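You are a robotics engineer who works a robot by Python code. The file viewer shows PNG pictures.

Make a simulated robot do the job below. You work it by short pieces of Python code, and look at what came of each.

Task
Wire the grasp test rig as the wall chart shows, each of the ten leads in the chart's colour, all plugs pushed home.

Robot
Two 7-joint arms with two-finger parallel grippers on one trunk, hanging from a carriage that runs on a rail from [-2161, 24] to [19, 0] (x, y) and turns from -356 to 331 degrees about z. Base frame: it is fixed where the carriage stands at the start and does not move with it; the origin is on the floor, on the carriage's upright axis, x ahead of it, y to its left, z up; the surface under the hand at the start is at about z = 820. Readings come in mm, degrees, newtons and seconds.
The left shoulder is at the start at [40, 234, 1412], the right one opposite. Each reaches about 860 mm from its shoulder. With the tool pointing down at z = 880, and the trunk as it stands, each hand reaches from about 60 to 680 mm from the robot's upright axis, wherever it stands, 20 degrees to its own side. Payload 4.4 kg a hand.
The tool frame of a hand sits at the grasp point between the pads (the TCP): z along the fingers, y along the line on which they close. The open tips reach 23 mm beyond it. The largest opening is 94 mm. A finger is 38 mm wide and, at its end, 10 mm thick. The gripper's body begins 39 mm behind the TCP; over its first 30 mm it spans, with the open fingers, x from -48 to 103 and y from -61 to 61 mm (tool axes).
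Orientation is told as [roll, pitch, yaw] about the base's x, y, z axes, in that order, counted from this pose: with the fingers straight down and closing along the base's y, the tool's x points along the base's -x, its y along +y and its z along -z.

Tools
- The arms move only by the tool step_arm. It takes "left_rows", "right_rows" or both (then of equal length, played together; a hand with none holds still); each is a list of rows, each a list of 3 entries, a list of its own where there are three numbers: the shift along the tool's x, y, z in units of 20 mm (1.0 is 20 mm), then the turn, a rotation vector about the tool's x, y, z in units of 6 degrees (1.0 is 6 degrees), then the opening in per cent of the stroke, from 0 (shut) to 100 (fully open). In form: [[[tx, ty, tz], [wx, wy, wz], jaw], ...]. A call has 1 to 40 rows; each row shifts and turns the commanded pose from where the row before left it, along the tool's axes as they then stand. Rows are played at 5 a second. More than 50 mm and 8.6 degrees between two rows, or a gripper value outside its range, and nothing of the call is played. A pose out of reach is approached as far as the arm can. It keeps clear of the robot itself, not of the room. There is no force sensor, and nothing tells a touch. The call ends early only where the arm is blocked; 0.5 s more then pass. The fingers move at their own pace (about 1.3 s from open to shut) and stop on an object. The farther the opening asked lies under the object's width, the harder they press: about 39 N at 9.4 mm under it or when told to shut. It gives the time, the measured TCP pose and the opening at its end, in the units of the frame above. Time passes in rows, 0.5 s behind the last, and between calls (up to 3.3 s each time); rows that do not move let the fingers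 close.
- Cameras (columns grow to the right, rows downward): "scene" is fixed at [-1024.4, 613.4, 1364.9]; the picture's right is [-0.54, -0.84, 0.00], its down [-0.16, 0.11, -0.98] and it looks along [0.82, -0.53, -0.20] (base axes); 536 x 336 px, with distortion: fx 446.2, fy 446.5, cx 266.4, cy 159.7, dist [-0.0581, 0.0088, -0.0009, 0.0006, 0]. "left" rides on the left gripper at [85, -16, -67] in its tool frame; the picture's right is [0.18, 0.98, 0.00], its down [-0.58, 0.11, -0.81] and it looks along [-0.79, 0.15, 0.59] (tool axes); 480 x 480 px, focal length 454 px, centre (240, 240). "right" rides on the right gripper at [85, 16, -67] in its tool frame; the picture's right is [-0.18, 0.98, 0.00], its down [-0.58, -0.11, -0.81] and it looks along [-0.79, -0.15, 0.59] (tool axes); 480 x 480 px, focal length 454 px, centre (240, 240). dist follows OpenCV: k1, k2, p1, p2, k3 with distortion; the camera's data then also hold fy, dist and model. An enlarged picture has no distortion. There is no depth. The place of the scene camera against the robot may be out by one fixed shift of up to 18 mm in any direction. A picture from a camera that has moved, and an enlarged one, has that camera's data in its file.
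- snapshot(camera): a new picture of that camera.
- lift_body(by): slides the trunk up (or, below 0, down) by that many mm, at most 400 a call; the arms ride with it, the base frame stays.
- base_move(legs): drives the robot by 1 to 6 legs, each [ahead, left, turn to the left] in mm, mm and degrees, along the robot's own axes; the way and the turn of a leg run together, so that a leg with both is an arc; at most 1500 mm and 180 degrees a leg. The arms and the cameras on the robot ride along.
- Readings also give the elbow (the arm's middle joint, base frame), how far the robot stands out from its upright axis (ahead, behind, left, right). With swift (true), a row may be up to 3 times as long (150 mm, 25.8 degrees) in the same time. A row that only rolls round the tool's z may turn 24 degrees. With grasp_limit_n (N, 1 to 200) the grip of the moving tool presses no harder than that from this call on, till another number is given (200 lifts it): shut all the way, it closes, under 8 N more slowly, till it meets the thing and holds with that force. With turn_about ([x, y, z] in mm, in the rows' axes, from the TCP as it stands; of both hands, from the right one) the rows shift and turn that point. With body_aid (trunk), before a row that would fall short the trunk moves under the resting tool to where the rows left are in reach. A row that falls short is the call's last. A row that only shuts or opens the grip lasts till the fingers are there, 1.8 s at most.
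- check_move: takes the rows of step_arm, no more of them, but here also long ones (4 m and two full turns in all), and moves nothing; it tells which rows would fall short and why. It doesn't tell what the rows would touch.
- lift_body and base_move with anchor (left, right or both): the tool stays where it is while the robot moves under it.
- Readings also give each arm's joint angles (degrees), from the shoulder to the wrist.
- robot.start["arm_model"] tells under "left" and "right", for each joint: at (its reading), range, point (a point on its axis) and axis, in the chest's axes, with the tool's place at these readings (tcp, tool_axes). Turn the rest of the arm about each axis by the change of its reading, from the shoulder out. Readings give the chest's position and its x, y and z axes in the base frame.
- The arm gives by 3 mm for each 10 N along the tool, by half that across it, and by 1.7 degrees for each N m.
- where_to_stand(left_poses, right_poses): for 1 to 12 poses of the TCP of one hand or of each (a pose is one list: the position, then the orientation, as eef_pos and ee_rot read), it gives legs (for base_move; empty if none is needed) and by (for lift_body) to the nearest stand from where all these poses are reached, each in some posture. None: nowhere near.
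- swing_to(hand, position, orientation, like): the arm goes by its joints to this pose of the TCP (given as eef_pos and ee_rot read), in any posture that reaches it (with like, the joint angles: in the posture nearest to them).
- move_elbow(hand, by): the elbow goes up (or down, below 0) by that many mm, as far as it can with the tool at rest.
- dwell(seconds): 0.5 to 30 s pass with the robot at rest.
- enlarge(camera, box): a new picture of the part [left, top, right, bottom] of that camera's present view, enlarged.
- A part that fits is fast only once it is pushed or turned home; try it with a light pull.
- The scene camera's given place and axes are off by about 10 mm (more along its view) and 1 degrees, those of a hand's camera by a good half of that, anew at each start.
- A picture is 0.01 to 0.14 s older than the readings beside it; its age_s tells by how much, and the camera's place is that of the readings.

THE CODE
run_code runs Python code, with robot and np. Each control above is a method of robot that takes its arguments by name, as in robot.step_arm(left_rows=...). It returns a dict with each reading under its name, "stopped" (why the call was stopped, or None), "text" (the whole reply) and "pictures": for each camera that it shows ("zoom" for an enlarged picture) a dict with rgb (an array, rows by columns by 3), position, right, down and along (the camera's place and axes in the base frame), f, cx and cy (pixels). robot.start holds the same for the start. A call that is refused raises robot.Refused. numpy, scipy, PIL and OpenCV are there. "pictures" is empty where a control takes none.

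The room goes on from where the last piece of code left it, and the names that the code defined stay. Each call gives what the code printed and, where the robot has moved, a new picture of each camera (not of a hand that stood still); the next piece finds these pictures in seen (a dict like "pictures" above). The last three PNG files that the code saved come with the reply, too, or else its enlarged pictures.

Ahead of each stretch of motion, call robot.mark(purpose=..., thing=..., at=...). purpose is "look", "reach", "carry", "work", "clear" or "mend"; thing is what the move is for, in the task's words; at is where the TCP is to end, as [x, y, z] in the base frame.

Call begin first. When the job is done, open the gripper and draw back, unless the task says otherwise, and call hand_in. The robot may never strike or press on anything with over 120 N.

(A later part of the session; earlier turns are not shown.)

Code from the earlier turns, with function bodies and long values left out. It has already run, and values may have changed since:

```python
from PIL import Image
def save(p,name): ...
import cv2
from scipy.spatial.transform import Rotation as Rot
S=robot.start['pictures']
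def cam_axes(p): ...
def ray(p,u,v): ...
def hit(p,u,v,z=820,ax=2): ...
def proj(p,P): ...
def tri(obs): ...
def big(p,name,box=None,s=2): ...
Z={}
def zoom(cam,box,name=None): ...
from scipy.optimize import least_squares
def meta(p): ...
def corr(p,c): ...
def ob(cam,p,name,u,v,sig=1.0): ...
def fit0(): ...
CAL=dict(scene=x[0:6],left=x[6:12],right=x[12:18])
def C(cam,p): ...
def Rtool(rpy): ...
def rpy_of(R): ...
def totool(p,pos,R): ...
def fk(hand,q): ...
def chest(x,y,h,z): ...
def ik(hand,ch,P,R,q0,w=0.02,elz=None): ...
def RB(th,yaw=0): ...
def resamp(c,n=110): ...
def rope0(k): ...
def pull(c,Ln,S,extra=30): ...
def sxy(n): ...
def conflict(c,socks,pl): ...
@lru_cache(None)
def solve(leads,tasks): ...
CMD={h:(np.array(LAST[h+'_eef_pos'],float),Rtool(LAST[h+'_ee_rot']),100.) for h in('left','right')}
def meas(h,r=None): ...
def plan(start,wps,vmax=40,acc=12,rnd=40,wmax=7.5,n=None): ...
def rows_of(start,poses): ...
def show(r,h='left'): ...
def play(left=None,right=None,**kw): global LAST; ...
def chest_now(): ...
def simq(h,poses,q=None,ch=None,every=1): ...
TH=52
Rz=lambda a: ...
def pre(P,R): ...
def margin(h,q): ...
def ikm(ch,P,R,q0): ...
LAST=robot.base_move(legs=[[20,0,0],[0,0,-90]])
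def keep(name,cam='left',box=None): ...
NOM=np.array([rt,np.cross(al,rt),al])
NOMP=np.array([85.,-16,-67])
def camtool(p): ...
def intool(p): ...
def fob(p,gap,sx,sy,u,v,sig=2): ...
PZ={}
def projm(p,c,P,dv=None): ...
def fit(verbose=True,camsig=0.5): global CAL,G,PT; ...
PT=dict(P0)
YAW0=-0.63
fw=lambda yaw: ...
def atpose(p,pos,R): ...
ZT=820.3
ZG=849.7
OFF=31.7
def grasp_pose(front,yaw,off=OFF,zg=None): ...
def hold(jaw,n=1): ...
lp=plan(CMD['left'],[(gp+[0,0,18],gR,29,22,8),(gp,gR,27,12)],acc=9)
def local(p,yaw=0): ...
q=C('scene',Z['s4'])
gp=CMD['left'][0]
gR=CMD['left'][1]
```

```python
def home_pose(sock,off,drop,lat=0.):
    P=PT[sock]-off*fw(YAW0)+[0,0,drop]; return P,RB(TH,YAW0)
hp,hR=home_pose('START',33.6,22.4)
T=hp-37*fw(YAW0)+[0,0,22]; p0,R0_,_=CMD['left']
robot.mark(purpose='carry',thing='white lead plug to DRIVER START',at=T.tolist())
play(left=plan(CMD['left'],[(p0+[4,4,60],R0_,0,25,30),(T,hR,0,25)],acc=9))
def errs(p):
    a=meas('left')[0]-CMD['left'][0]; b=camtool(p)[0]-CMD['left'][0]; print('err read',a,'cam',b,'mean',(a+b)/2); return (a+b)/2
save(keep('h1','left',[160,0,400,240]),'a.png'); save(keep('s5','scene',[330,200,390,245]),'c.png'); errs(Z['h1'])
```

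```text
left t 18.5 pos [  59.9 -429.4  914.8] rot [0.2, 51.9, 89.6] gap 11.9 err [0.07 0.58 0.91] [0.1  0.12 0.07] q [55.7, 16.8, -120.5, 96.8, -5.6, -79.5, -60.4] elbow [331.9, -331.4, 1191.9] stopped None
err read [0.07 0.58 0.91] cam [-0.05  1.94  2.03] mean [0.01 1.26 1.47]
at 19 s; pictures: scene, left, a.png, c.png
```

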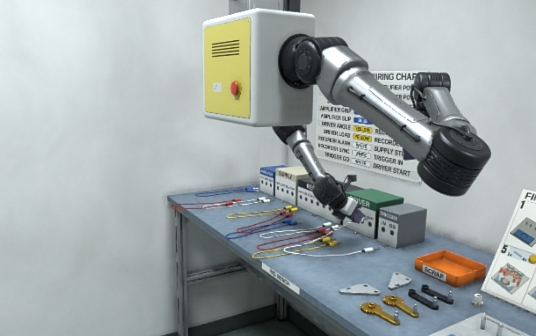

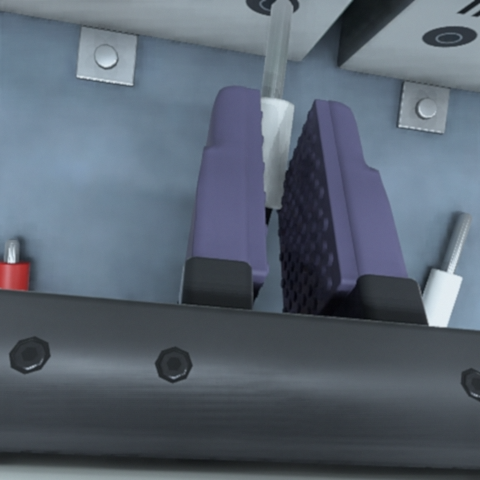

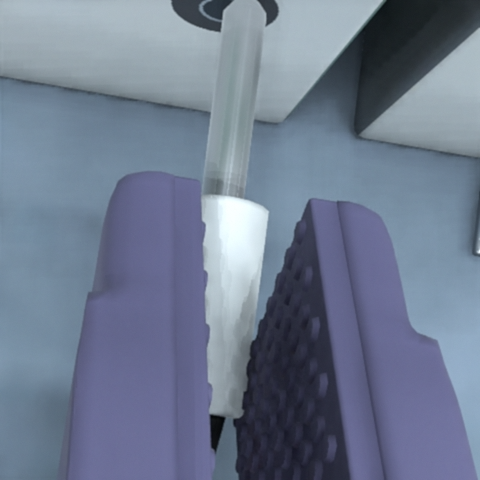

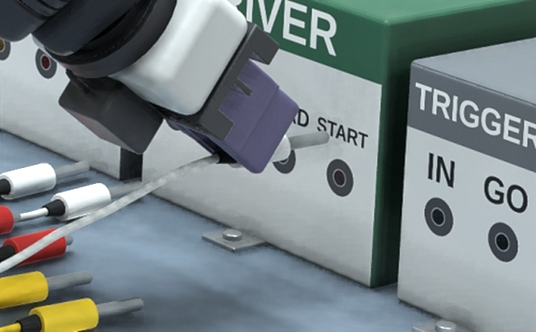

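```python
save(keep('h1b','left',[360,0,480,120]),'a.png'); save(keep('h1c','left',[60,0,320,260]),'b.png')
big(Z['s5'],'c.png',box=(250,100,390,210),s=6)
```

```text
at 19 s; pictures: a.png, b.png, c.png
```

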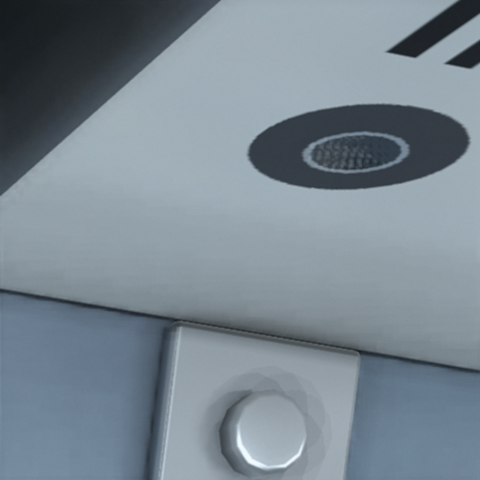

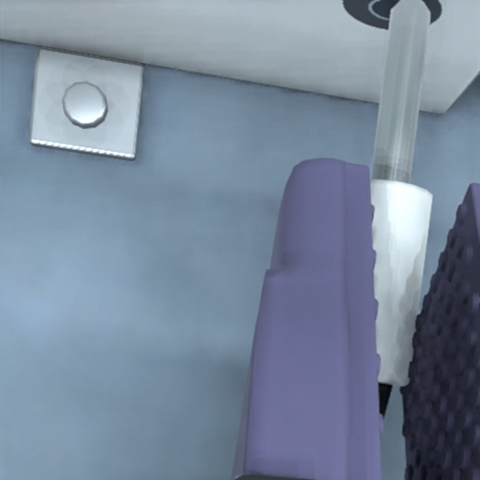

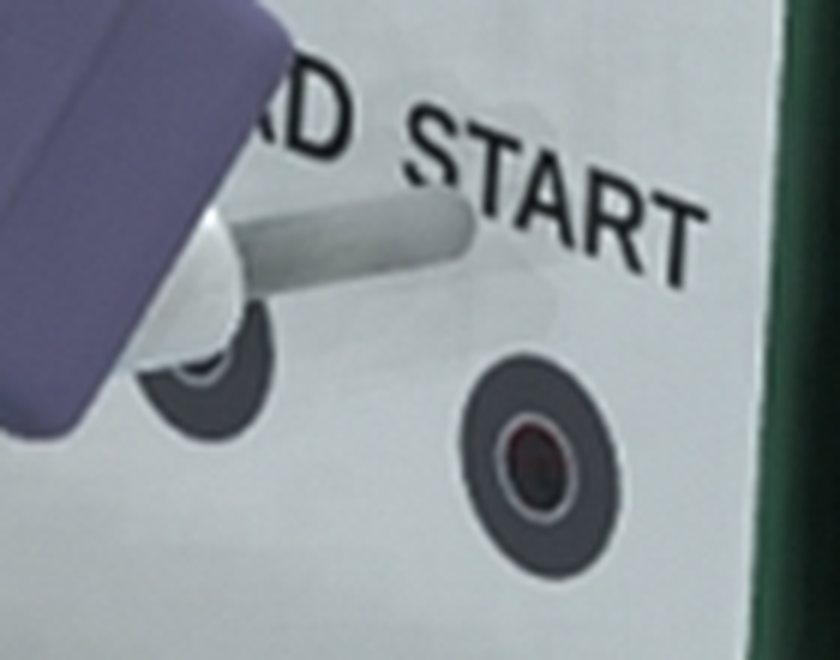

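```python
ob('left',Z['h1b'],'IN',357,151,2); ob('left',Z['h1b'],'tscrew',268,430,3); ob('left',Z['h1'],'tL',357,137,1.5); ob('left',Z['h1'],'dR',283,123,1.5)
ob('left',Z['h1c'],'dscrew',85,104,1.2); ob('left',Z['h1'],'START',225,6,1.5)
for k,uv in dict(START=(339.8,177.8),IN=(438.5,216.5),GO=(503,241.5),pin1=(329.3,136.7)).items(): ob('scene',Z['s5'],k,*uv,0.8)
ob('left',Z['h1'],'pin1',246,-3,2); PT['pin1']=np.array([59,-493,892.])
fit(camsig=0.9)
print(PT['pin1'],PT['START'],'tip-socket',PT['pin1']-PT['START'],'tip-cmd',PT['pin1']-CMD['left'][0])
q=C('scene',Z['s5']); a=hit(q,329.3,136.7,PT['pin1'][0],0); b=hit(q,291.7,143,PT['pin1'][0]+0.3,0); print(a,b,'pitch',np.degrees(np.arctan2(a[2]-b[2],b[1]-a[1])))
q=C('left',Z['h1b']); y=PT['IN'][1]; print('ring',np.linalg.norm(hit(q,248,154,y,1)-hit(q,469,138,y,1)),'hole',np.linalg.norm(hit(q,308,155,y,1)-hit(q,404,148,y,1)))
```

```text
cost 29.9 scene [  4.05  -7.23 -10.96   1.03  -0.92  -0.73] 
left [-7.14  1.43 -1.4  -0.85 -0.45 -0.12] [0.5  0.65 0.75 0.27 0.22 0.14] 
G [ 820.38  869.56 -504.67   -1.29   39.98    0.8    18.53   22.84  812.83  668.37  483.3   178.07   -7.3    -0.1    -0.25   -0.05    0.07    0.33] 
sd [1.4  1.32 1.5  0.34 0.17 0.17 0.21 0.3  3.39 2.57 1.89 0.83 0.76 1.   0.82 0.81 0.91 0.97]
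views [[-0.09  0.35  0.61 -0.02 -0.    0.02]
 [ 0.1  -0.32 -0.11  0.    0.   -0.02]
 [-0.26  0.18  0.08 -0.01 -0.   -0.01]
 [-0.17  0.05  0.05  0.   -0.01  0.01]
 [ 0.12 -0.15  0.03  0.01  0.01  0.01]]
[]
[  58.6  -491.64  891.5 ] [  58.13 -500.19  869.56] tip-socket [ 0.46  8.55 21.94] tip-cmd [ -1.23 -61.65 -22.39]
[  58.6  -491.98  891.67] [  58.9  -467.52  892.37] pitch -1.6461773697980393
ring 17.98270553388342 hole 7.867583593201698
at 19 s; pictures: none, as the robot has not moved
```

```python
p0,R0_,_=CMD['left']; T=p0+[-0.4,-4.5,-22.0]
robot.mark(purpose='carry',thing='white lead plug to DRIVER START',at=T.tolist())
play(left=plan(CMD['left'],[(T,R0_,0,12)],acc=8))
save(keep('h2','left',[160,0,400,240]),'a.png'); keep('s6','scene',[330,200,390,245]); errs(Z['h2'])
big(Z['s6'],'c.png',box=(250,120,390,230),s=6)
```

```text
left t 19.6 pos [  57.7 -433.6  890.9] rot [0.4, 51.9, 89.5] gap 11.9 err [-1.73  0.88 -0.99] [ 0.1   0.25 -0.18] q [53.7, 15.5, -120.7, 91.6, -6.9, -76.5, -59.3] elbow [322.3, -325.5, 1181.8] stopped None
err read [-1.73  0.88 -0.99] cam [-0.94  2.67 -0.56] mean [-1.33  1.77 -0.77]
at 20 s; pictures: scene, left, a.png, c.png
```

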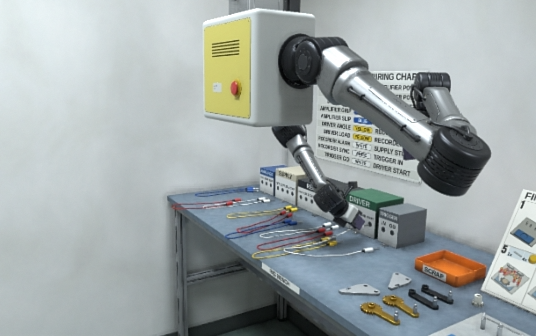

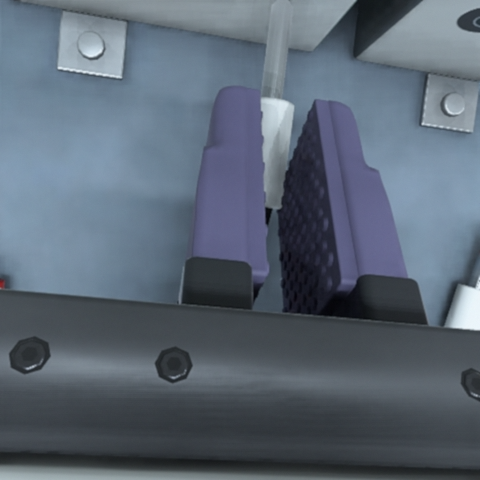

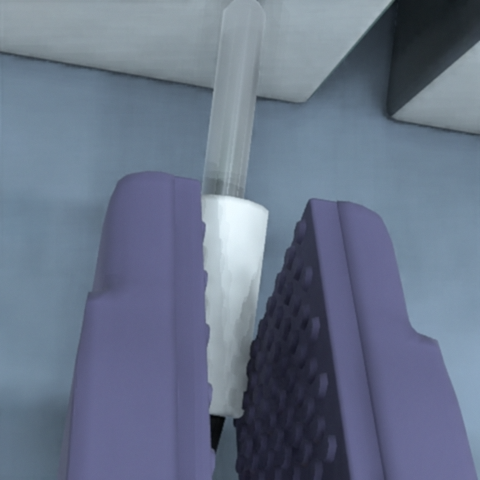

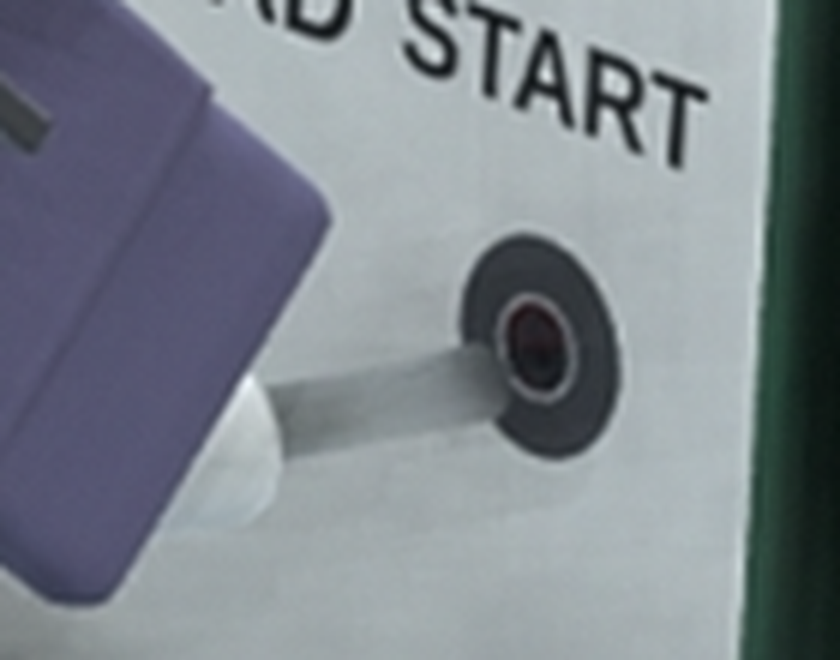

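```python
def locate(obs,prior,R,sig=1.5):
    """tool position from left-camera sightings of map points: obs=(pic,name,u,v)"""
    def f(x):
        RR=Rot.from_rotvec(np.radians(x[3:])).as_matrix()@R
        return np.concatenate([(proj(atpose(p,x[:3],RR),PT[n])-[u,v])/(0.6*p['f']/454) for p,n,u,v in obs]+[(x[:3]-prior)/sig,x[3:]/0.12])
    s=least_squares(f,np.r_[prior,0,0,0]); return s.x,s.fun[:2*len(obs)]
def Rmeas(p): return Rot.from_matrix([meas('left')[1],camtool(p)[1]]).mean().as_matrix()
p=keep('h2f')
x2,res=locate([(p,'dscrew',90.5,45),(p,'tscrew',453,104),(Z['h2'],'dR',303,103),(Z['h2'],'tL',390,119)],CMD['left'][0]+[-1.33,1.77,-0.77],Rmeas(p)); print(x2,res,x2[:3]-CMD['left'][0])
x1,res=locate([(Z['h1c'],'dscrew',85,104),(Z['h1b'],'tscrew',268,430),(Z['h1'],'dR',283,123),(Z['h1'],'tL',357,137)],p0+[0,1.26,1.47],camtool(Z['h1'])[1]); print(x1,res,x1[:3]-p0)
tip=PT['pin1']+x2[:3]-x1[:3]; print('tip-socket by left cam',tip-PT['START'])
q=C('scene',Z['s6']); print('scene',hit(q,250+512/6,120+379/6,tip[0],0)-PT['START'],hit(q,250+283/6,120+420/6,tip[0],0)-PT['START'])
```

```text
[  58.47 -431.86  891.94    0.      0.02    0.01] [-0.    0.21  0.86  0.48  1.03 -0.24 -1.93 -0.38] [-0.96  2.62  0.05]
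[  60.03 -427.77  915.69    0.      0.     -0.02] [ 0.18  0.21  0.32  1.04 -0.41 -0.5  -0.12 -0.63] [0.2  2.21 1.8 ]
tip-socket by left cam [-1.09  4.46 -1.8 ]
scene [-1.09  4.09 -1.62] [-1.09 29.33 -0.79]
at 20 s; pictures: none, as the robot has not moved
```

```python
p0,R0_,_=CMD['left']; A=p0+[1.1,-1.5,1.4]; T=A+11.5*fw(YAW0)
robot.mark(purpose='work',thing='white lead plug into DRIVER START',at=T.tolist())
play(left=[(A,R0_,0),(A+2.5*fw(YAW0),R0_,0),(A+7*fw(YAW0),R0_,0),(T,R0_,0)])
save(keep('h3','left',[160,0,400,240]),'a.png'); keep('s7','scene',[330,200,390,245]); errs(Z['h3'])
big(Z['s7'],'c.png',box=(250,120,390,230),s=6)
```

```text
left t 20.8 pos [  60.2 -446.4  893.8] rot [0.5, 51.6, 89.3] gap 11.9 err [-0.2   1.08  0.51] [ 0.4   0.3  -0.46] q [54.6, 15.7, -120.2, 90.6, -6.0, -74.6, -60.0] elbow [326.9, -328.3, 1186.4] stopped None
err read [-0.2   1.08  0.51] cam [-0.93  2.04  0.58] mean [-0.57  1.56  0.54]
at 21 s; pictures: scene, left, a.png, c.png
```

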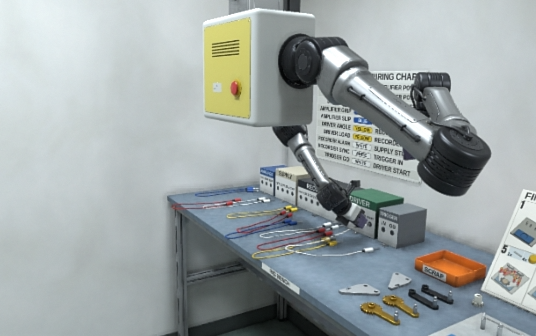

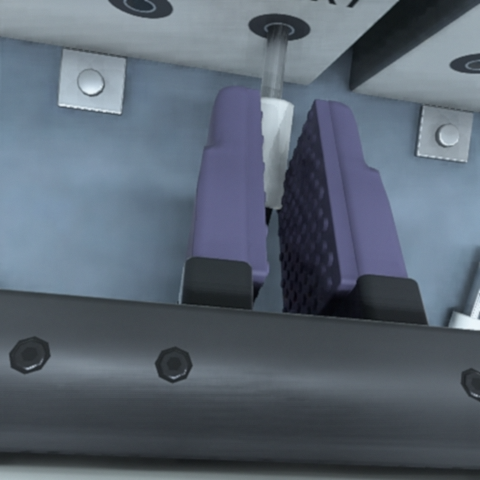

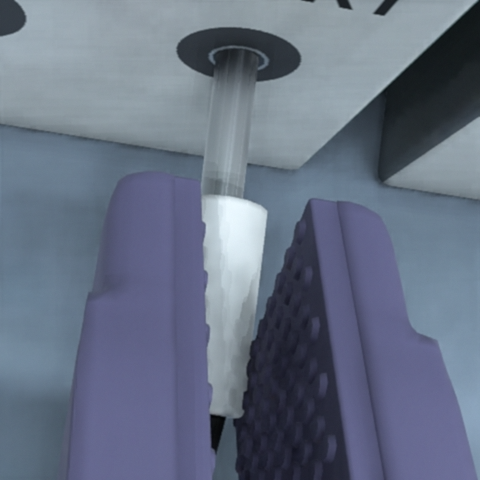

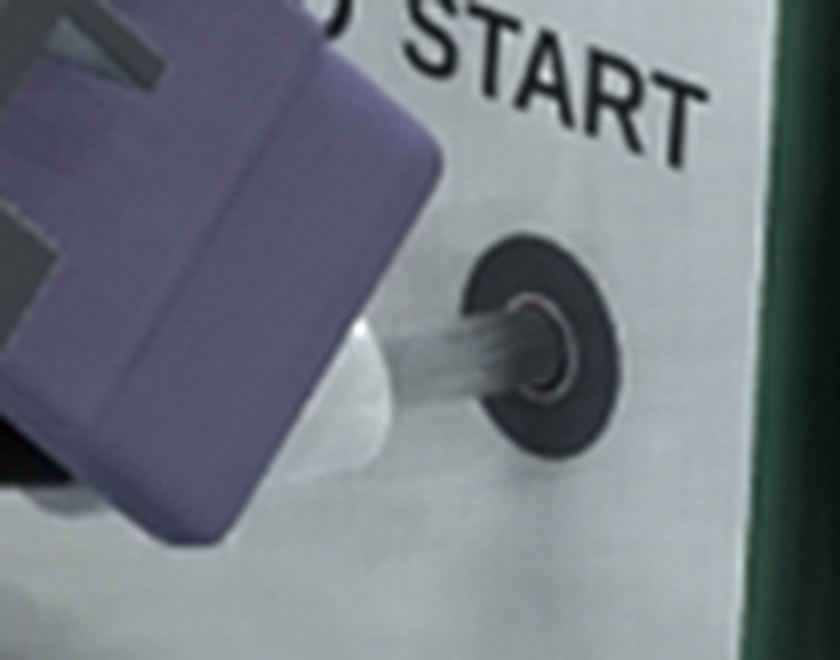

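```python
p0,R0_,_=CMD['left']; T=p0+25*fw(YAW0)+[-0.2,0,-0.5]
robot.mark(purpose='work',thing='white lead plug into DRIVER START',at=T.tolist())
play(left=plan(CMD['left'],[(T,R0_,0,7)],acc=5))
save(keep('h4','left',[210,50,350,190]),'a.png'); keep('s8','scene',[330,200,390,245]); errs(Z['h4'])
big(Z['s8'],'c.png',box=(250,120,390,230),s=6)
```

```text
left t 22.1 pos [  58.6 -458.5  891.8] rot [0.2, 50.6, 89.6] gap 11.5 err [-1.32 13.98 -0.99] [1.4  0.11 0.07] q [55.1, 15.0, -119.2, 88.0, -4.1, -72.2, -61.1] elbow [318.3, -332.5, 1189.6] stopped None
err read [-1.32 13.98 -0.99] cam [-1.73 13.91 -0.96] mean [-1.53 13.95 -0.98]
at 22 s; pictures: scene, left, a.png, c.png
```

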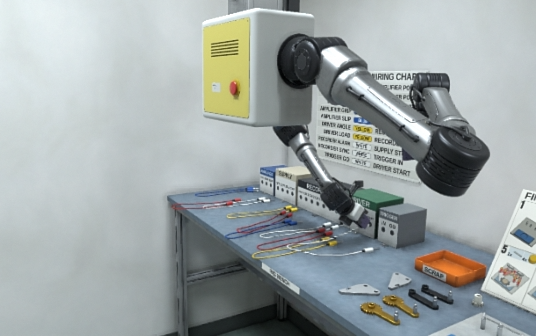

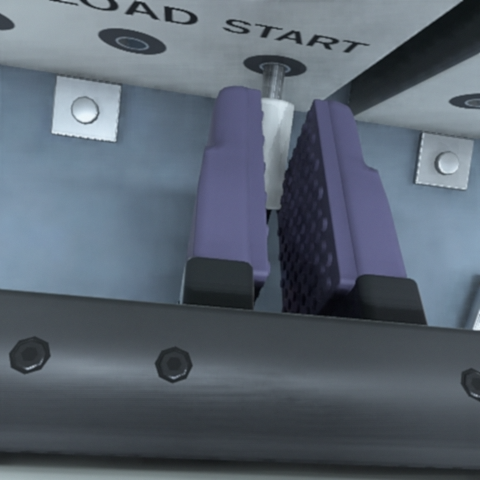

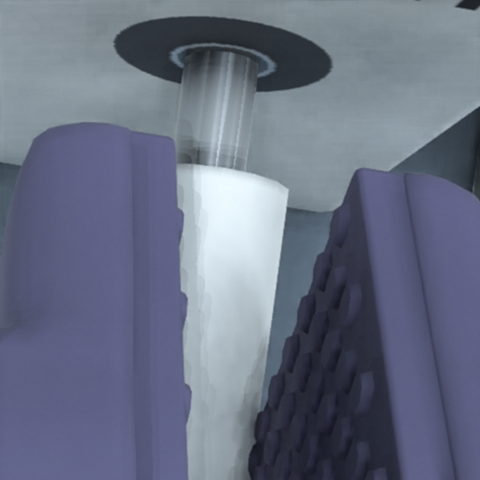

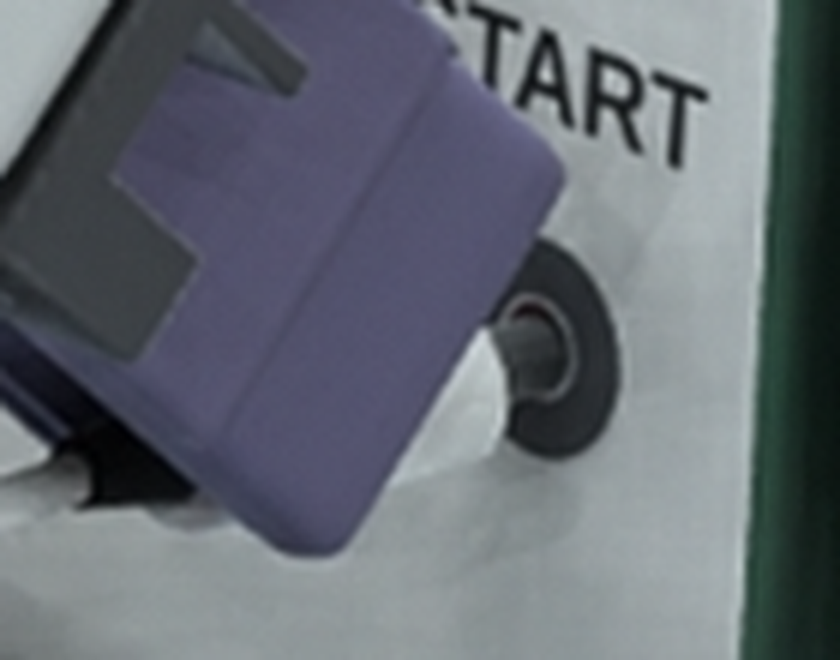

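```python
q=local(Z['h4']); print('front',hit(q,289,189,-22.4),'face',hit(q,223,58,-22.4))
p0,R0_,_=CMD['left']; T=p0-3*fw(YAW0)+[0.7,0,2.0]
robot.mark(purpose='work',thing='white lead plug into DRIVER START',at=T.tolist())
play(left=plan(CMD['left'],[(T,R0_,0,3)],acc=3))
save(keep('h5','left',[210,50,350,190]),'a.png'); keep('s9','scene',[330,200,390,245]); errs(Z['h5'])
big(Z['s9'],'c.png',box=(250,120,390,230),s=6); print(LAST['chest position'],LAST['robot x, y, heading'])
```

```text
front [ -7.16 -33.55 -22.4 ] face [ -0.17 -43.5  -22.4 ]
left t 22.8 pos [  58.7 -463.8  894.1] rot [0.4, 51.1, 89.7] gap 11.6 err [-1.96  5.68 -0.69] [0.9  0.24 0.02] q [55.3, 15.2, -119.1, 88.0, -4.3, -72.0, -61.1] elbow [324.5, -333.9, 1190.4] stopped None
err read [-1.96  5.68 -0.69] cam [-2.64  6.88 -0.83] mean [-2.3   6.28 -0.76]
[15.1, 0.1, 1412.8] [17.0, -0.8, -89.7]
at 23 s; pictures: scene, left, a.png, c.png
```

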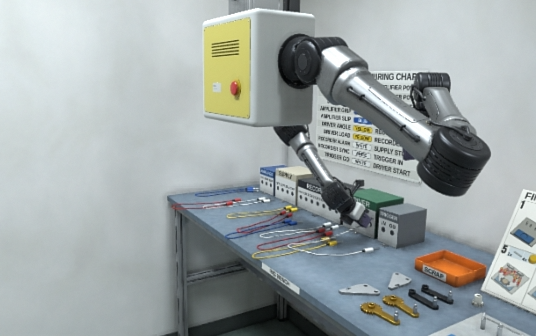

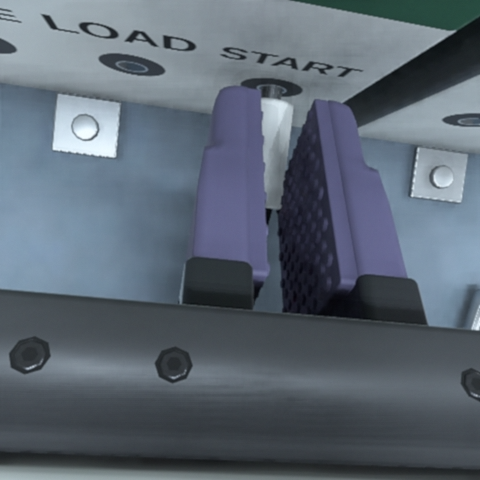

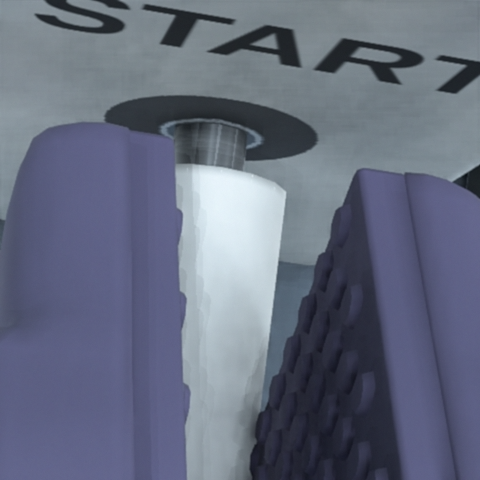

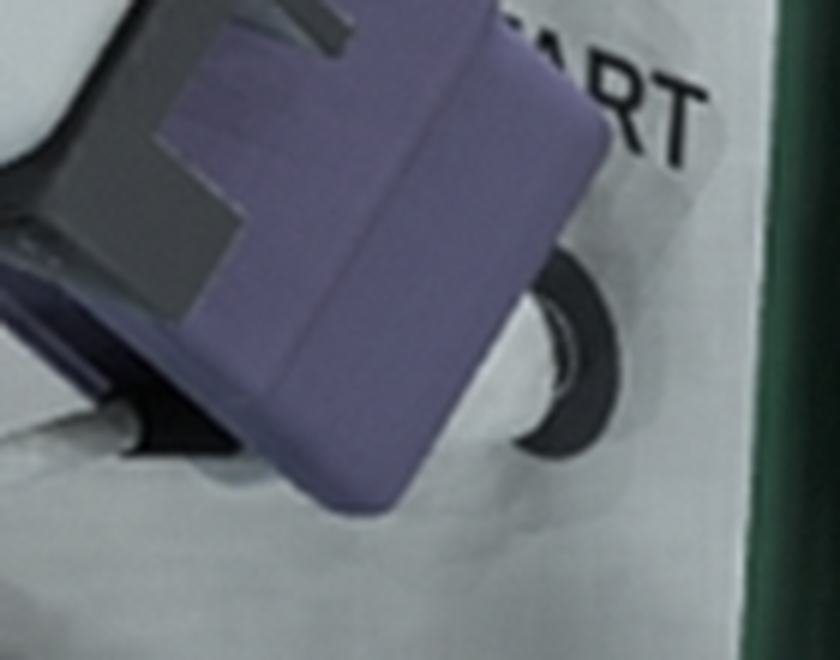

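```python
q=local(Z['h5']); print('face',hit(q,211,130,-22.4))
p0,R0_,_=CMD['left']; T=p0+5.5*fw(YAW0)+[-1.2,0,1.2]
robot.mark(purpose='work',thing='white lead plug into DRIVER START',at=T.tolist())
play(left=plan(CMD['left'],[(T,R0_,0,3)],acc=3))
save(keep('h6','left',[210,50,350,190]),'a.png'); keep('s10','scene',[330,200,390,245]); errs(Z['h6'])
big(Z['s10'],'c.png',box=(250,120,390,230),s=6); print(LAST['chest position'],LAST['robot x, y, heading'])
```

```text
face [  0.13 -37.41 -22.4 ]
left t 23.8 pos [  59.6 -467.   893.8] rot [0.5, 50.8, 89.6] gap 11.5 err [ 0.2   7.98 -2.19] [ 1.2   0.3  -0.16] q [55.5, 15.2, -118.9, 87.6, -4.0, -71.3, -61.4] elbow [322.1, -335.0, 1191.7] stopped None
err read [ 0.2   7.98 -2.19] cam [-1.11  8.73 -0.53] mean [-0.45  8.36 -1.36]
[15.8, 2.8, 1413.8] [17.1, -0.8, -89.7]
at 24 s; pictures: scene, left, a.png, c.png
```

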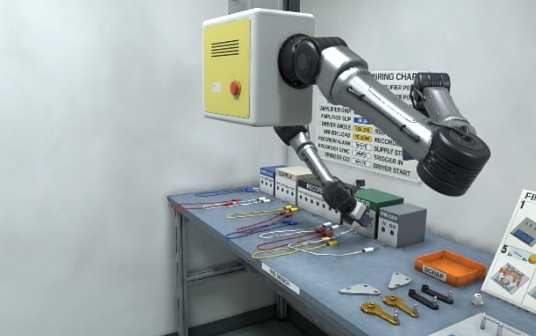

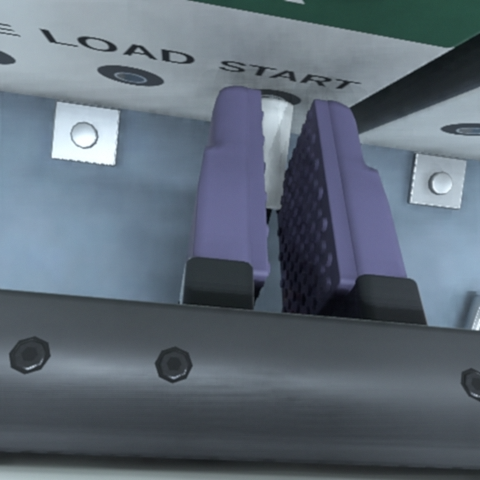

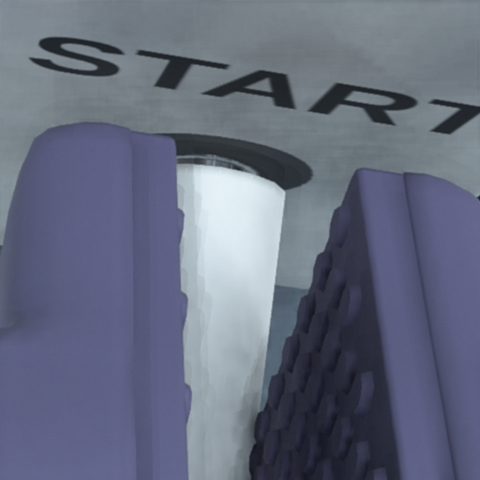

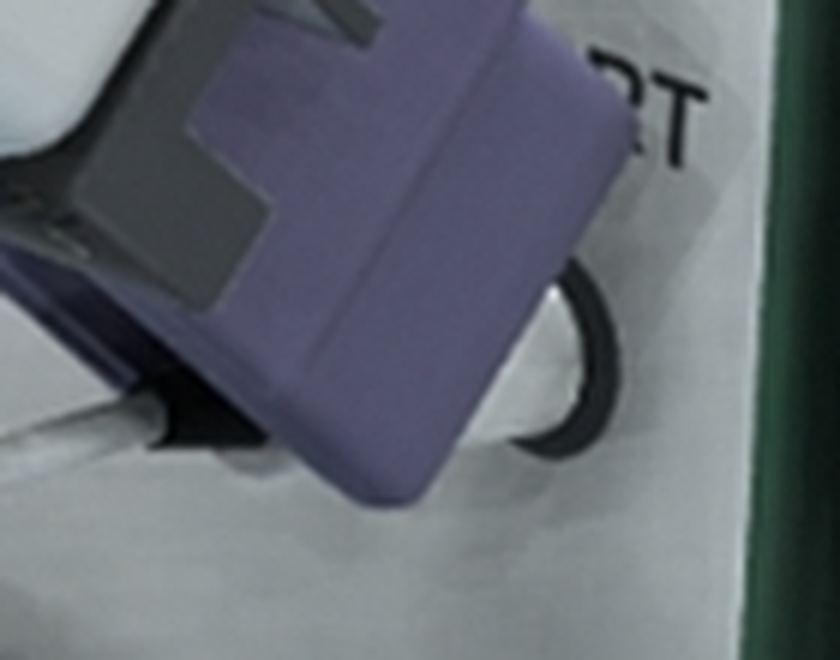

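```python
q=local(Z['h6']); print('ring',hit(q,313,178,-22.4),hit(q,207,167,-22.4),'front',hit(q,287,192,-22.4))
q=C('scene',Z['s10'])
for nm,uv in dict(s10=(250+158/6,120+419/6),s9=(250+135/6,120+427/6),s8=(250+85/6,120+477/6)).items(): print(nm,hit(q,*uv,PT['START'][0]+0.5,0)-PT['START'])
q=C('scene',Z['s5']); print('boot at h1',hit(q,219,158,PT['pin1'][0]+0.7,0)-PT['pin1'])
big(Z['s5'],'a.png',box=(190,110,350,200),s=6); save(keep('h6b','left',[230,60,310,140]),'b.png')
```

```text
ring [ -9.13 -34.78 -22.4 ] [  0.1 -34.3 -22.4] front [ -7.02 -33.27 -22.4 ]
s10 [ 0.5  41.49  0.9 ]
s9 [ 0.5  43.96  0.65]
s8 [ 0.5  49.14 -2.64]
boot at h1 [ 0.7  70.38  0.86]
at 24 s; pictures: a.png, b.png
```

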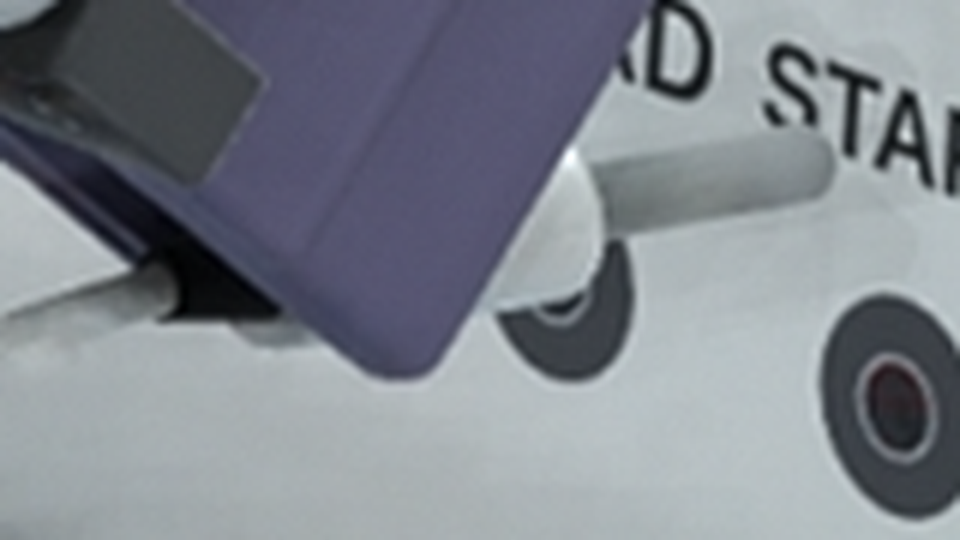

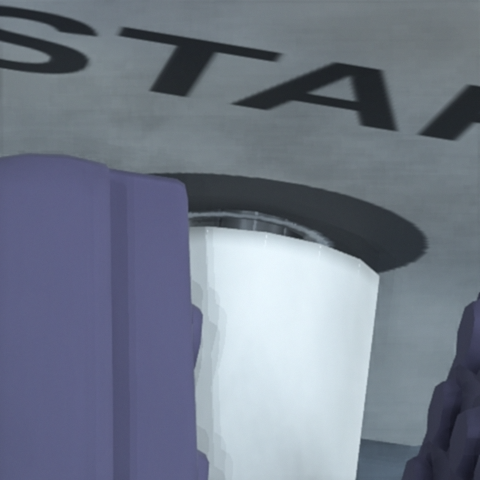

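```python
p0,R0_,_=CMD['left']; T=p0+3.5*fw(YAW0)+[0,0,0]
robot.mark(purpose='work',thing='white lead plug into DRIVER START',at=T.tolist())
play(left=plan(CMD['left'],[(T,R0_,0,3)],acc=3))
save(keep('h7','left',[230,60,310,140]),'a.png'); keep('s11','scene',[330,200,390,245]); errs(Z['h7'])
big(Z['s11'],'c.png',box=(250,120,390,230),s=6); print(LAST['chest position'],LAST['robot x, y, heading'])
```

```text
left t 24.5 pos [  58.1 -468.   893.8] rot [0.2, 50.9, 89.7] gap 11.5 err [-1.26 10.48 -2.19] [1.1  0.12 0.17] q [55.5, 15.0, -118.8, 87.2, -3.8, -71.1, -61.5] elbow [321.2, -334.5, 1193.6] stopped None
err read [-1.26 10.48 -2.19] cam [-2.35 10.02 -1.66] mean [-1.8  10.25 -1.93]
[15.9, 2.9, 1413.8] [17.1, -0.7, -89.7]
at 25 s; pictures: scene, a.png, c.png
```

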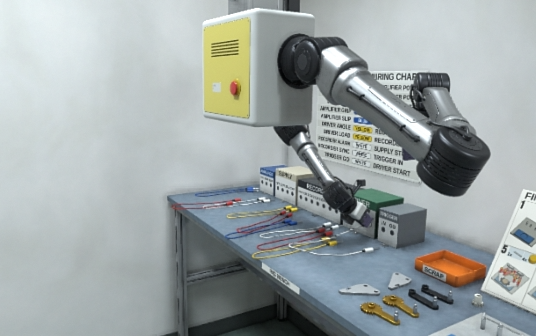

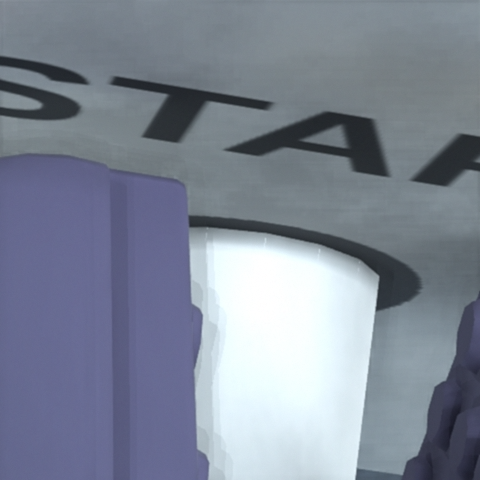

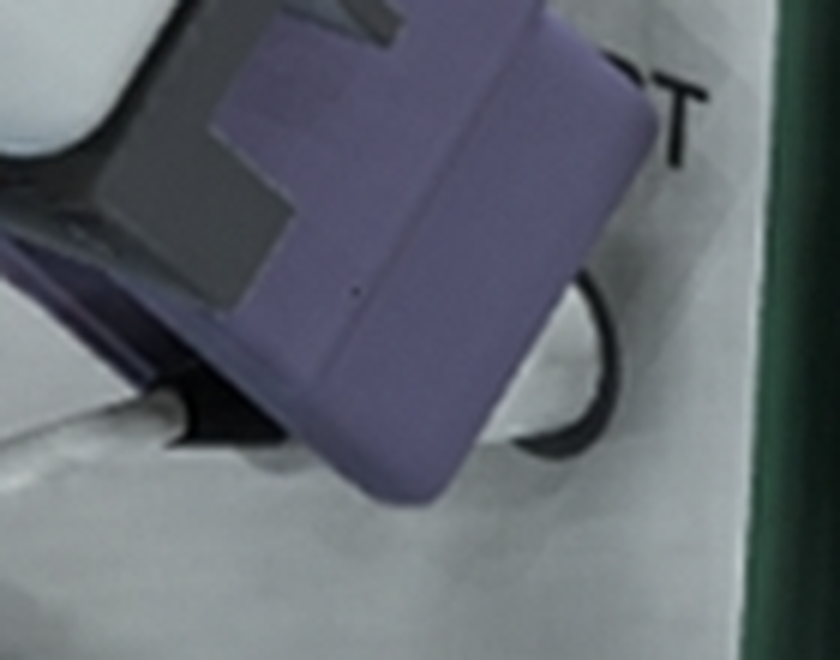

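```python
p0,R0_,_=CMD['left']; T=p0-12*fw(YAW0)+[-0.8,0,-2.2]
robot.mark(purpose='work',thing='light pull on the plug in DRIVER START',at=T.tolist())
play(left=plan(CMD['left'],[(T,R0_,0,6)],acc=5))
save(keep('h8','left',[230,60,310,140]),'a.png'); keep('s12','scene',[330,200,390,245]); errs(Z['h8'])
big(Z['s12'],'c.png',box=(250,120,390,230),s=6); print(LAST['chest position'],LAST['robot x, y, heading'])
p=keep('h8f'); print(hit(C('left',Z['h1']),0,0,827) is None)
```

```text
left t 25.7 pos [  58.1 -467.6  893.6] rot [0.2, 52.0, 89.8] gap 11.7 err [-0.59 -1.12 -0.19] [0.   0.12 0.27] q [55.7, 14.6, -119.9, 87.5, -4.5, -72.3, -60.1] elbow [319.8, -333.5, 1190.7] stopped None
err read [-0.59 -1.12 -0.19] cam [-0.51 -1.46 -0.59] mean [-0.55 -1.29 -0.39]
[15.4, -0.4, 1412.0] [17.1, -0.7, -89.7]
False
at 26 s; pictures: scene, a.png, c.png
```

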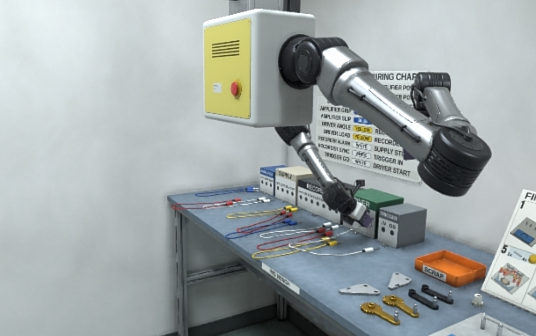

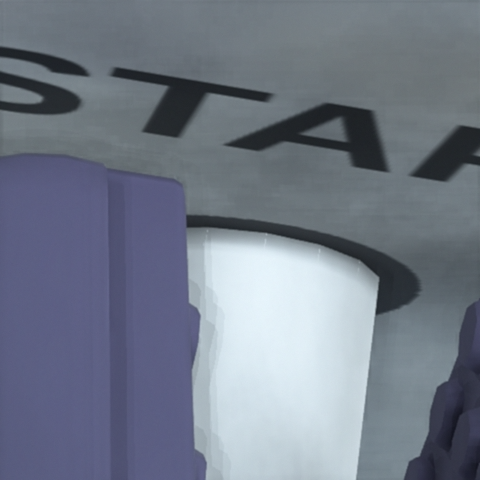

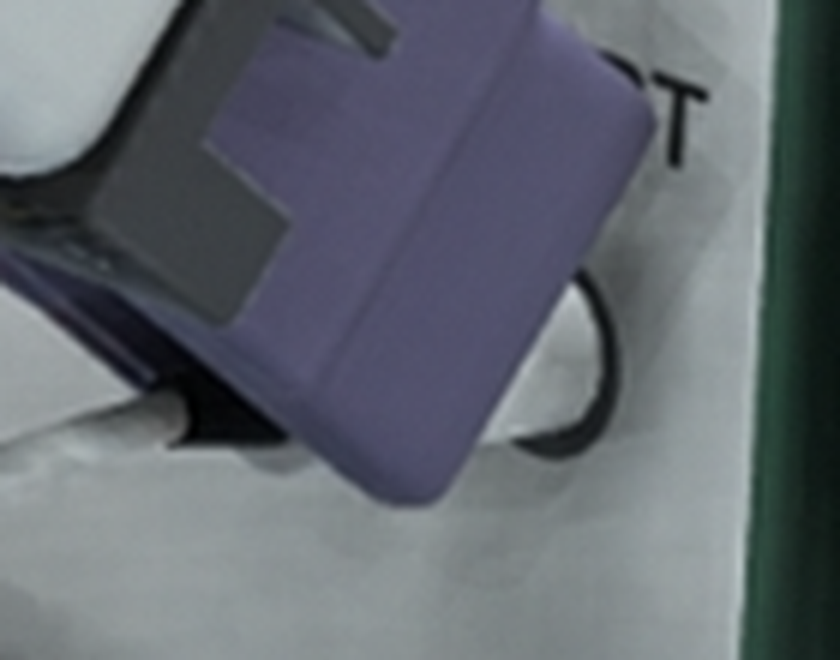

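```python
from PIL import ImageDraw
def colmask(rgb,col):
    h=cv2.cvtColor(cv2.GaussianBlur(np.ascontiguousarray(rgb).astype(np.uint8),(3,3),0),cv2.COLOR_RGB2HSV).astype(int); H,Sa,V=h[...,0],h[...,1],h[...,2]
    return {'W':(Sa<38)&(V>165),'Y':(H>17)&(H<38)&(Sa>70)&(V>70),'R':((H<9)|(H>170))&(Sa>80)&(V>55),'B':(H>100)&(H<117)&(Sa>125)&(V>60),'F':(H>116)&(H<140)&(Sa>35)&(Sa<125)}[col].astype(np.uint8)
def projN(p,X):
    q=(np.asarray(X)-p['position'])@cam_axes(p).T; return np.c_[p['cx']+p['f']*q[:,0]/q[:,2],p['cy']+p['f']*q[:,1]/q[:,2]]
def cyl(p,front,yaw,r=7,a=0,b=-30):
    f=fw(yaw); s=np.cross(f,[0,0,1]); t=np.linspace(0,2*np.pi,48,endpoint=False)[:,None]; ring=r*(np.cos(t)*s+np.sin(t)*np.array([0,0,1.]))
    return cv2.convexHull(projN(p,np.vstack([front+a*f+ring,front+b*f+ring])).astype(np.float32))
def findplug(pic,q,col,guess,yaw0,zc,name='a.png',freez=False):
    rgb=np.asarray(pic['rgb']).astype(np.uint8); m=colmask(rgb,col); fm=cv2.dilate(cv2.morphologyEx(colmask(rgb,'F'),cv2.MORPH_OPEN,np.ones((5,5),np.uint8)),np.ones((9,9),np.uint8))
    ppm=q['f']/np.linalg.norm(np.array(guess)-q['position']); k=int(8.5*ppm)|1
    mo=cv2.morphologyEx(cv2.morphologyEx(m,cv2.MORPH_CLOSE,np.ones((5,5),np.uint8)),cv2.MORPH_OPEN,cv2.getStructuringElement(cv2.MORPH_ELLIPSE,(k,k)))
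    n,lab,stt,cen=cv2.connectedComponentsWithStats(mo); g=proj(q,guess); i=1+np.argmin(np.linalg.norm(cen[1:]-g,axis=1))
    vs,us=np.nonzero(lab==i); W=np.array([hit(q,u+.5,v+.5,zc) for u,v in zip(us[::15],vs[::15])])[:,:2]; c=W.mean(0); ax=np.linalg.svd(W-c,full_matrices=False)[2][0]
    if ax@fw(yaw0)[:2]<0: ax=-ax
    yaw=np.degrees(np.arctan2(ax[0],-ax[1])); x=np.r_[c+15*ax,yaw,0]
    cs=cv2.findContours(m&cv2.dilate((lab==i).astype(np.uint8),np.ones((int(3*ppm)|1,)*2,np.uint8)),cv2.RETR_EXTERNAL,cv2.CHAIN_APPROX_NONE)[0]
    pts=np.vstack([c_[:,0] for c_ in cs]); pts=pts[(fm[pts[:,1],pts[:,0]]==0)&(pts.min(1)>1)&(pts.max(1)<478)][::2]+0.5
    def f(x):
        hl=cyl(q,np.r_[x[:2],zc],x[2],7+x[3],x[3],-30-x[3]); return np.r_[[cv2.pointPolygonTest(hl,(float(u),float(v)),True)/ppm for u,v in pts],x[3]*5]
    s=least_squares(f,x,loss='cauchy',f_scale=0.3,diff_step=None,x_scale=[1,1,2,1],jac=lambda x:np.array([(f(x+d)-f(x-d))/0.1 for d in np.eye(4)*0.05]).T,max_nfev=25); x=s.x; F=np.r_[x[:2],zc]
    im=Image.fromarray(rgb); d=ImageDraw.Draw(im)
    for hl in(cyl(q,F,x[2]),cyl(q,F,x[2],3.2,8 if col=='R' else 29,0)): d.line([tuple(a) for a in np.vstack([hl[:,0],hl[:1,0]])],fill=(0,255,0))
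    im.save(name); print('plug front',F,'yaw %.1f grow %.2f inl %.2f'%(x[2],x[3],np.mean(np.abs(s.fun)<0.4)))
    return F,x[2]
print(findplug(Z['v3a'],C('left',Z['v3a']),'W',[-3,-405,827.4],-10,827.4,'b.png'))
DONE={'START':'W3'}
def hover_for(center,yaw,h=45): 
    gp,gR=grasp_pose(np.array([center[0],center[1],0])+15*fw(yaw),yaw); return gp+[0,0,h]-4*fw(yaw),gR
def release_to(wps,jaw=28,up=28,back=14,**kw):
    p,R,_=CMD['left']; CMD_=(p,R,jaw)
    return [(p,R,jaw)]+plan(CMD_,[(p+[0,0,up]-back*fw(YAW0),R,jaw,22,14)]+wps,**kw)
hv,hR=hover_for([-42,-397],-13.8)
robot.mark(purpose='reach',thing='white lead, second plug',at=hv.tolist())
play(left=release_to([((hv+CMD['left'][0])/2*[1,1,0]+[0,10,928],RB(TH,-7),34,35),(hv,hR,40,30)],acc=10))
def look(col,center,yaw,half=95):
    global EST
    p=keep('hv'); e=errs(p); pos=CMD['left'][0]+e; R=Rmeas(p); g=np.array([center[0],center[1],ZT+7.0]); u,v=proj(atpose(p,pos,R),g); u=np.clip(u,half,480-half); v=np.clip(v-20,half,480-half)
    z=keep('hvz','left',[u-half,v-half,u+half,v+half]); EST=(e,R)
    return findplug(z,atpose(z,pos,R),col,g,yaw,ZT+7.0)
F,yw=look('W',[-42,-397],-13.8)
```

```text
plug front [  -6.69 -420.42  827.4 ] yaw -14.1 grow -0.20 inl 0.94
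(array([  -6.69, -420.42,  827.4 ]), np.float64(-14.126422583983219))
left t 28.7 pos [ -37.7 -376.1  893.6] rot [0.1, 52.1, 76.4] gap 37.3 err [-0.64  0.8  -1.1 ] [-0.08  0.08  0.12] q [51.7, 5.2, -123.8, 90.8, -8.8, -77.2, -63.9] elbow [256.2, -322.2, 1166.6] stopped None
err read [-0.64  0.8  -1.1 ] cam [-1.38  3.46 -0.22] mean [-1.01  2.13 -0.66]
plug front [ -44.99 -412.19  827.3 ] yaw -10.3 grow -0.27 inl 0.94
at 29 s; pictures: scene, left, b.png, a.png
```

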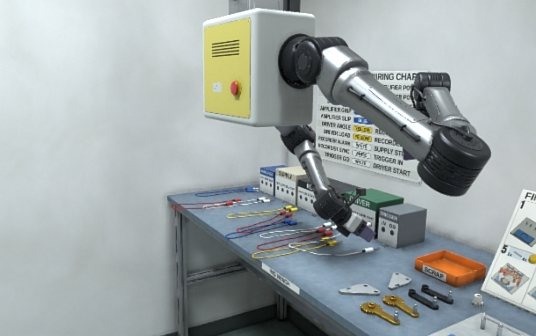

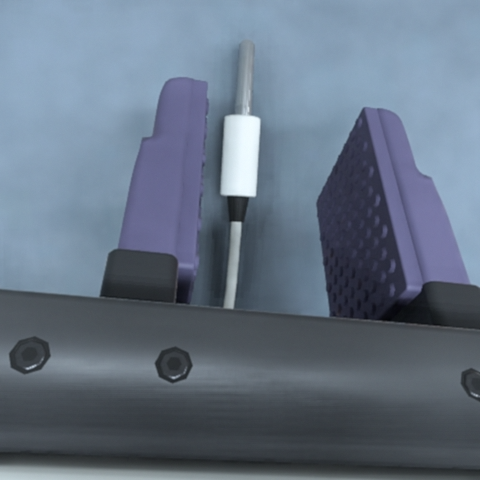

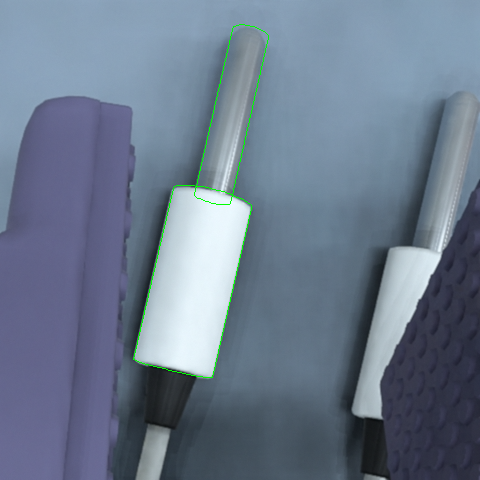

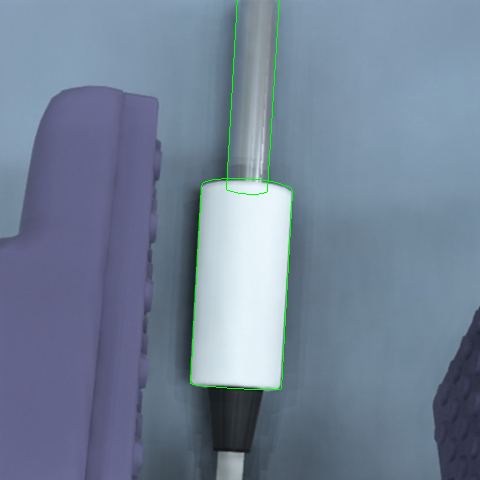

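```python
BIAS=np.array([-0.8,1.7,0.0]); GRIP={}
def upd(e,k=0.35):
    global BIAS; BIAS=BIAS*(1-k)+e*k
def grasp(F,yaw,col,jaw=27,off=32.0,via=None):
    upd(EST[0])
    gp,gR=grasp_pose(F,yaw,off,849.9); gp=gp-BIAS
    robot.mark(purpose='reach',thing=THING,at=gp.tolist())
    play(left=plan(CMD['left'],(via or [])+[(gp+[0,0,18],gR,jaw+2,22,8),(gp,gR,jaw,12)],acc=9)+[(gp,gR,0)])
    return ingrip(col)
def ingrip(col):
    z=keep('gz','left',[190,40,370,220]); e=errs(z); drop=CMD['left'][0][2]+e[2]-(ZT+7.0); q=local(z)
    f,y=findplug(z,q,col,[0,-17,-drop],0,-drop,'b.png')
    GRIP.update(off=-f[1],lat=f[0],drop=drop,yaw=y,col=col,pin=8.5 if col=='R' else 29.7,gap=LAST['left_finger_gap']); print(GRIP)
    return 10.3<GRIP['gap']<13.8
def target(sock):
    "where the TCP should really be with the plug home"
    return PT[sock]-(GRIP['off']-0.8)*fw(YAW0)+[0,0,GRIP['drop']+0.6]
def carry(sock,via,gap=4.5,lead=22,vmax=30):
    T=target(sock)-(GRIP['pin']+gap)*fw(YAW0)-BIAS; R=RB(TH,YAW0)
    robot.mark(purpose='carry',thing=THING+' to '+sock,at=T.tolist())
    play(left=plan(CMD['left'],via+[(T-lead*fw(YAW0),R,0,vmax,18),(T,R,0,12)],acc=9,vmax=vmax))
    return aim(sock)
def scenezoom(P,name,w=48,s=2,f='c.png'):
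    u,v=proj(C('scene',S['scene']),P); p=keep(name,'scene',[u-w/2,v-w*0.31,u+w/2,v+w*0.31]); 
    if f: big(p,f,box=(108,46,428,286),s=s)
    return p
def aim(sock):
    global AIM
    p=keep('aim'); e=errs(p); pos=CMD['left'][0]+e; d=pos-target(sock); f=fw(YAW0); s=np.cross([0,0,1],f)
    AIM=dict(e=e,lat=d@s,togo=-d@f,dz=d[2],pos=pos); print('aim',AIM)
    sp=scenezoom(PT[sock]+[0,12,0],'sz',w=64,f=None); q=C('scene',sp); im=Image.fromarray(np.asarray(sp['rgb']).astype(np.uint8)).resize((536*3,sp['rgb'].shape[0]*3),Image.LANCZOS); dr=ImageDraw.Draw(im)
    for a in(0,-AIM['togo']+GRIP['pin'],-AIM['togo'],-AIM['togo']-40):
        u,v=3*proj(q,PT[sock]+a*f); dr.line([u-5,v,u+5,v],fill=(0,255,0)); dr.line([u,v-5,u,v+5],fill=(0,255,0))
    u,v=3*proj(q,PT[sock]+[0,18,0]); AIM['crop']=(int(u)-330,int(v)-180); im.crop((int(u)-330,int(v)-180,int(u)+270,int(v)+180)).save('c.png')
    return AIM
THING='white lead, second plug'
if grasp(F,yw,'W'):
    p0,R0_,_=CMD['left']; carry('GO',[(p0+[0,-3,36],R0_,0,22,20)])
```

```text
left t 30.8 pos [ -38.2 -383.9  850.7] rot [0.1, 52.3, 80.0] gap 12.4 err [ 0.2  -1.34  0.57] [-0.28  0.11  0.21] q [47.0, 2.7, -123.4, 80.1, -10.4, -73.7, -60.9] elbow [242.2, -301.2, 1143.4] stopped None
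err read [ 0.2  -1.34  0.57] cam [-0.07 -0.12 -0.75] mean [ 0.06 -0.73 -0.09]
plug front [ -7.61 -27.71 -22.74] yaw -85.7 grow -2.18 inl 0.76
{'off': np.float64(27.705702112837603), 'lat': np.float64(-7.612349891189096), 'drop': np.float64(22.73887328069725), 'yaw': np.float64(-85.70716648322025), 'col': 'W', 'pin': 29.7, 'gap': 12.4}
left t 32.7 pos [ -46.8 -440.3  892.1] rot [0.2, 52.0, 89.4] gap 12.4 err [-1.07 -0.98 -1.03] [ 0.    0.12 -0.13] q [51.0, 1.2, -116.9, 78.5, -1.9, -77.2, -63.2] elbow [230.0, -320.9, 1163.1] stopped None
err read [-1.07 -0.98 -1.03] cam [-2.46  0.39 -0.53] mean [-1.76 -0.3  -0.78]
aim {'e': array([-1.76, -0.3 , -0.78]), 'lat': np.float64(-0.8648307855544084), 'togo': np.float64(32.04475073598206), 'dz': np.float64(-0.5516620736439108), 'pos': array([ -47.49, -439.62,  892.35])}
at 33 s; pictures: scene, left, b.png, c.png
```

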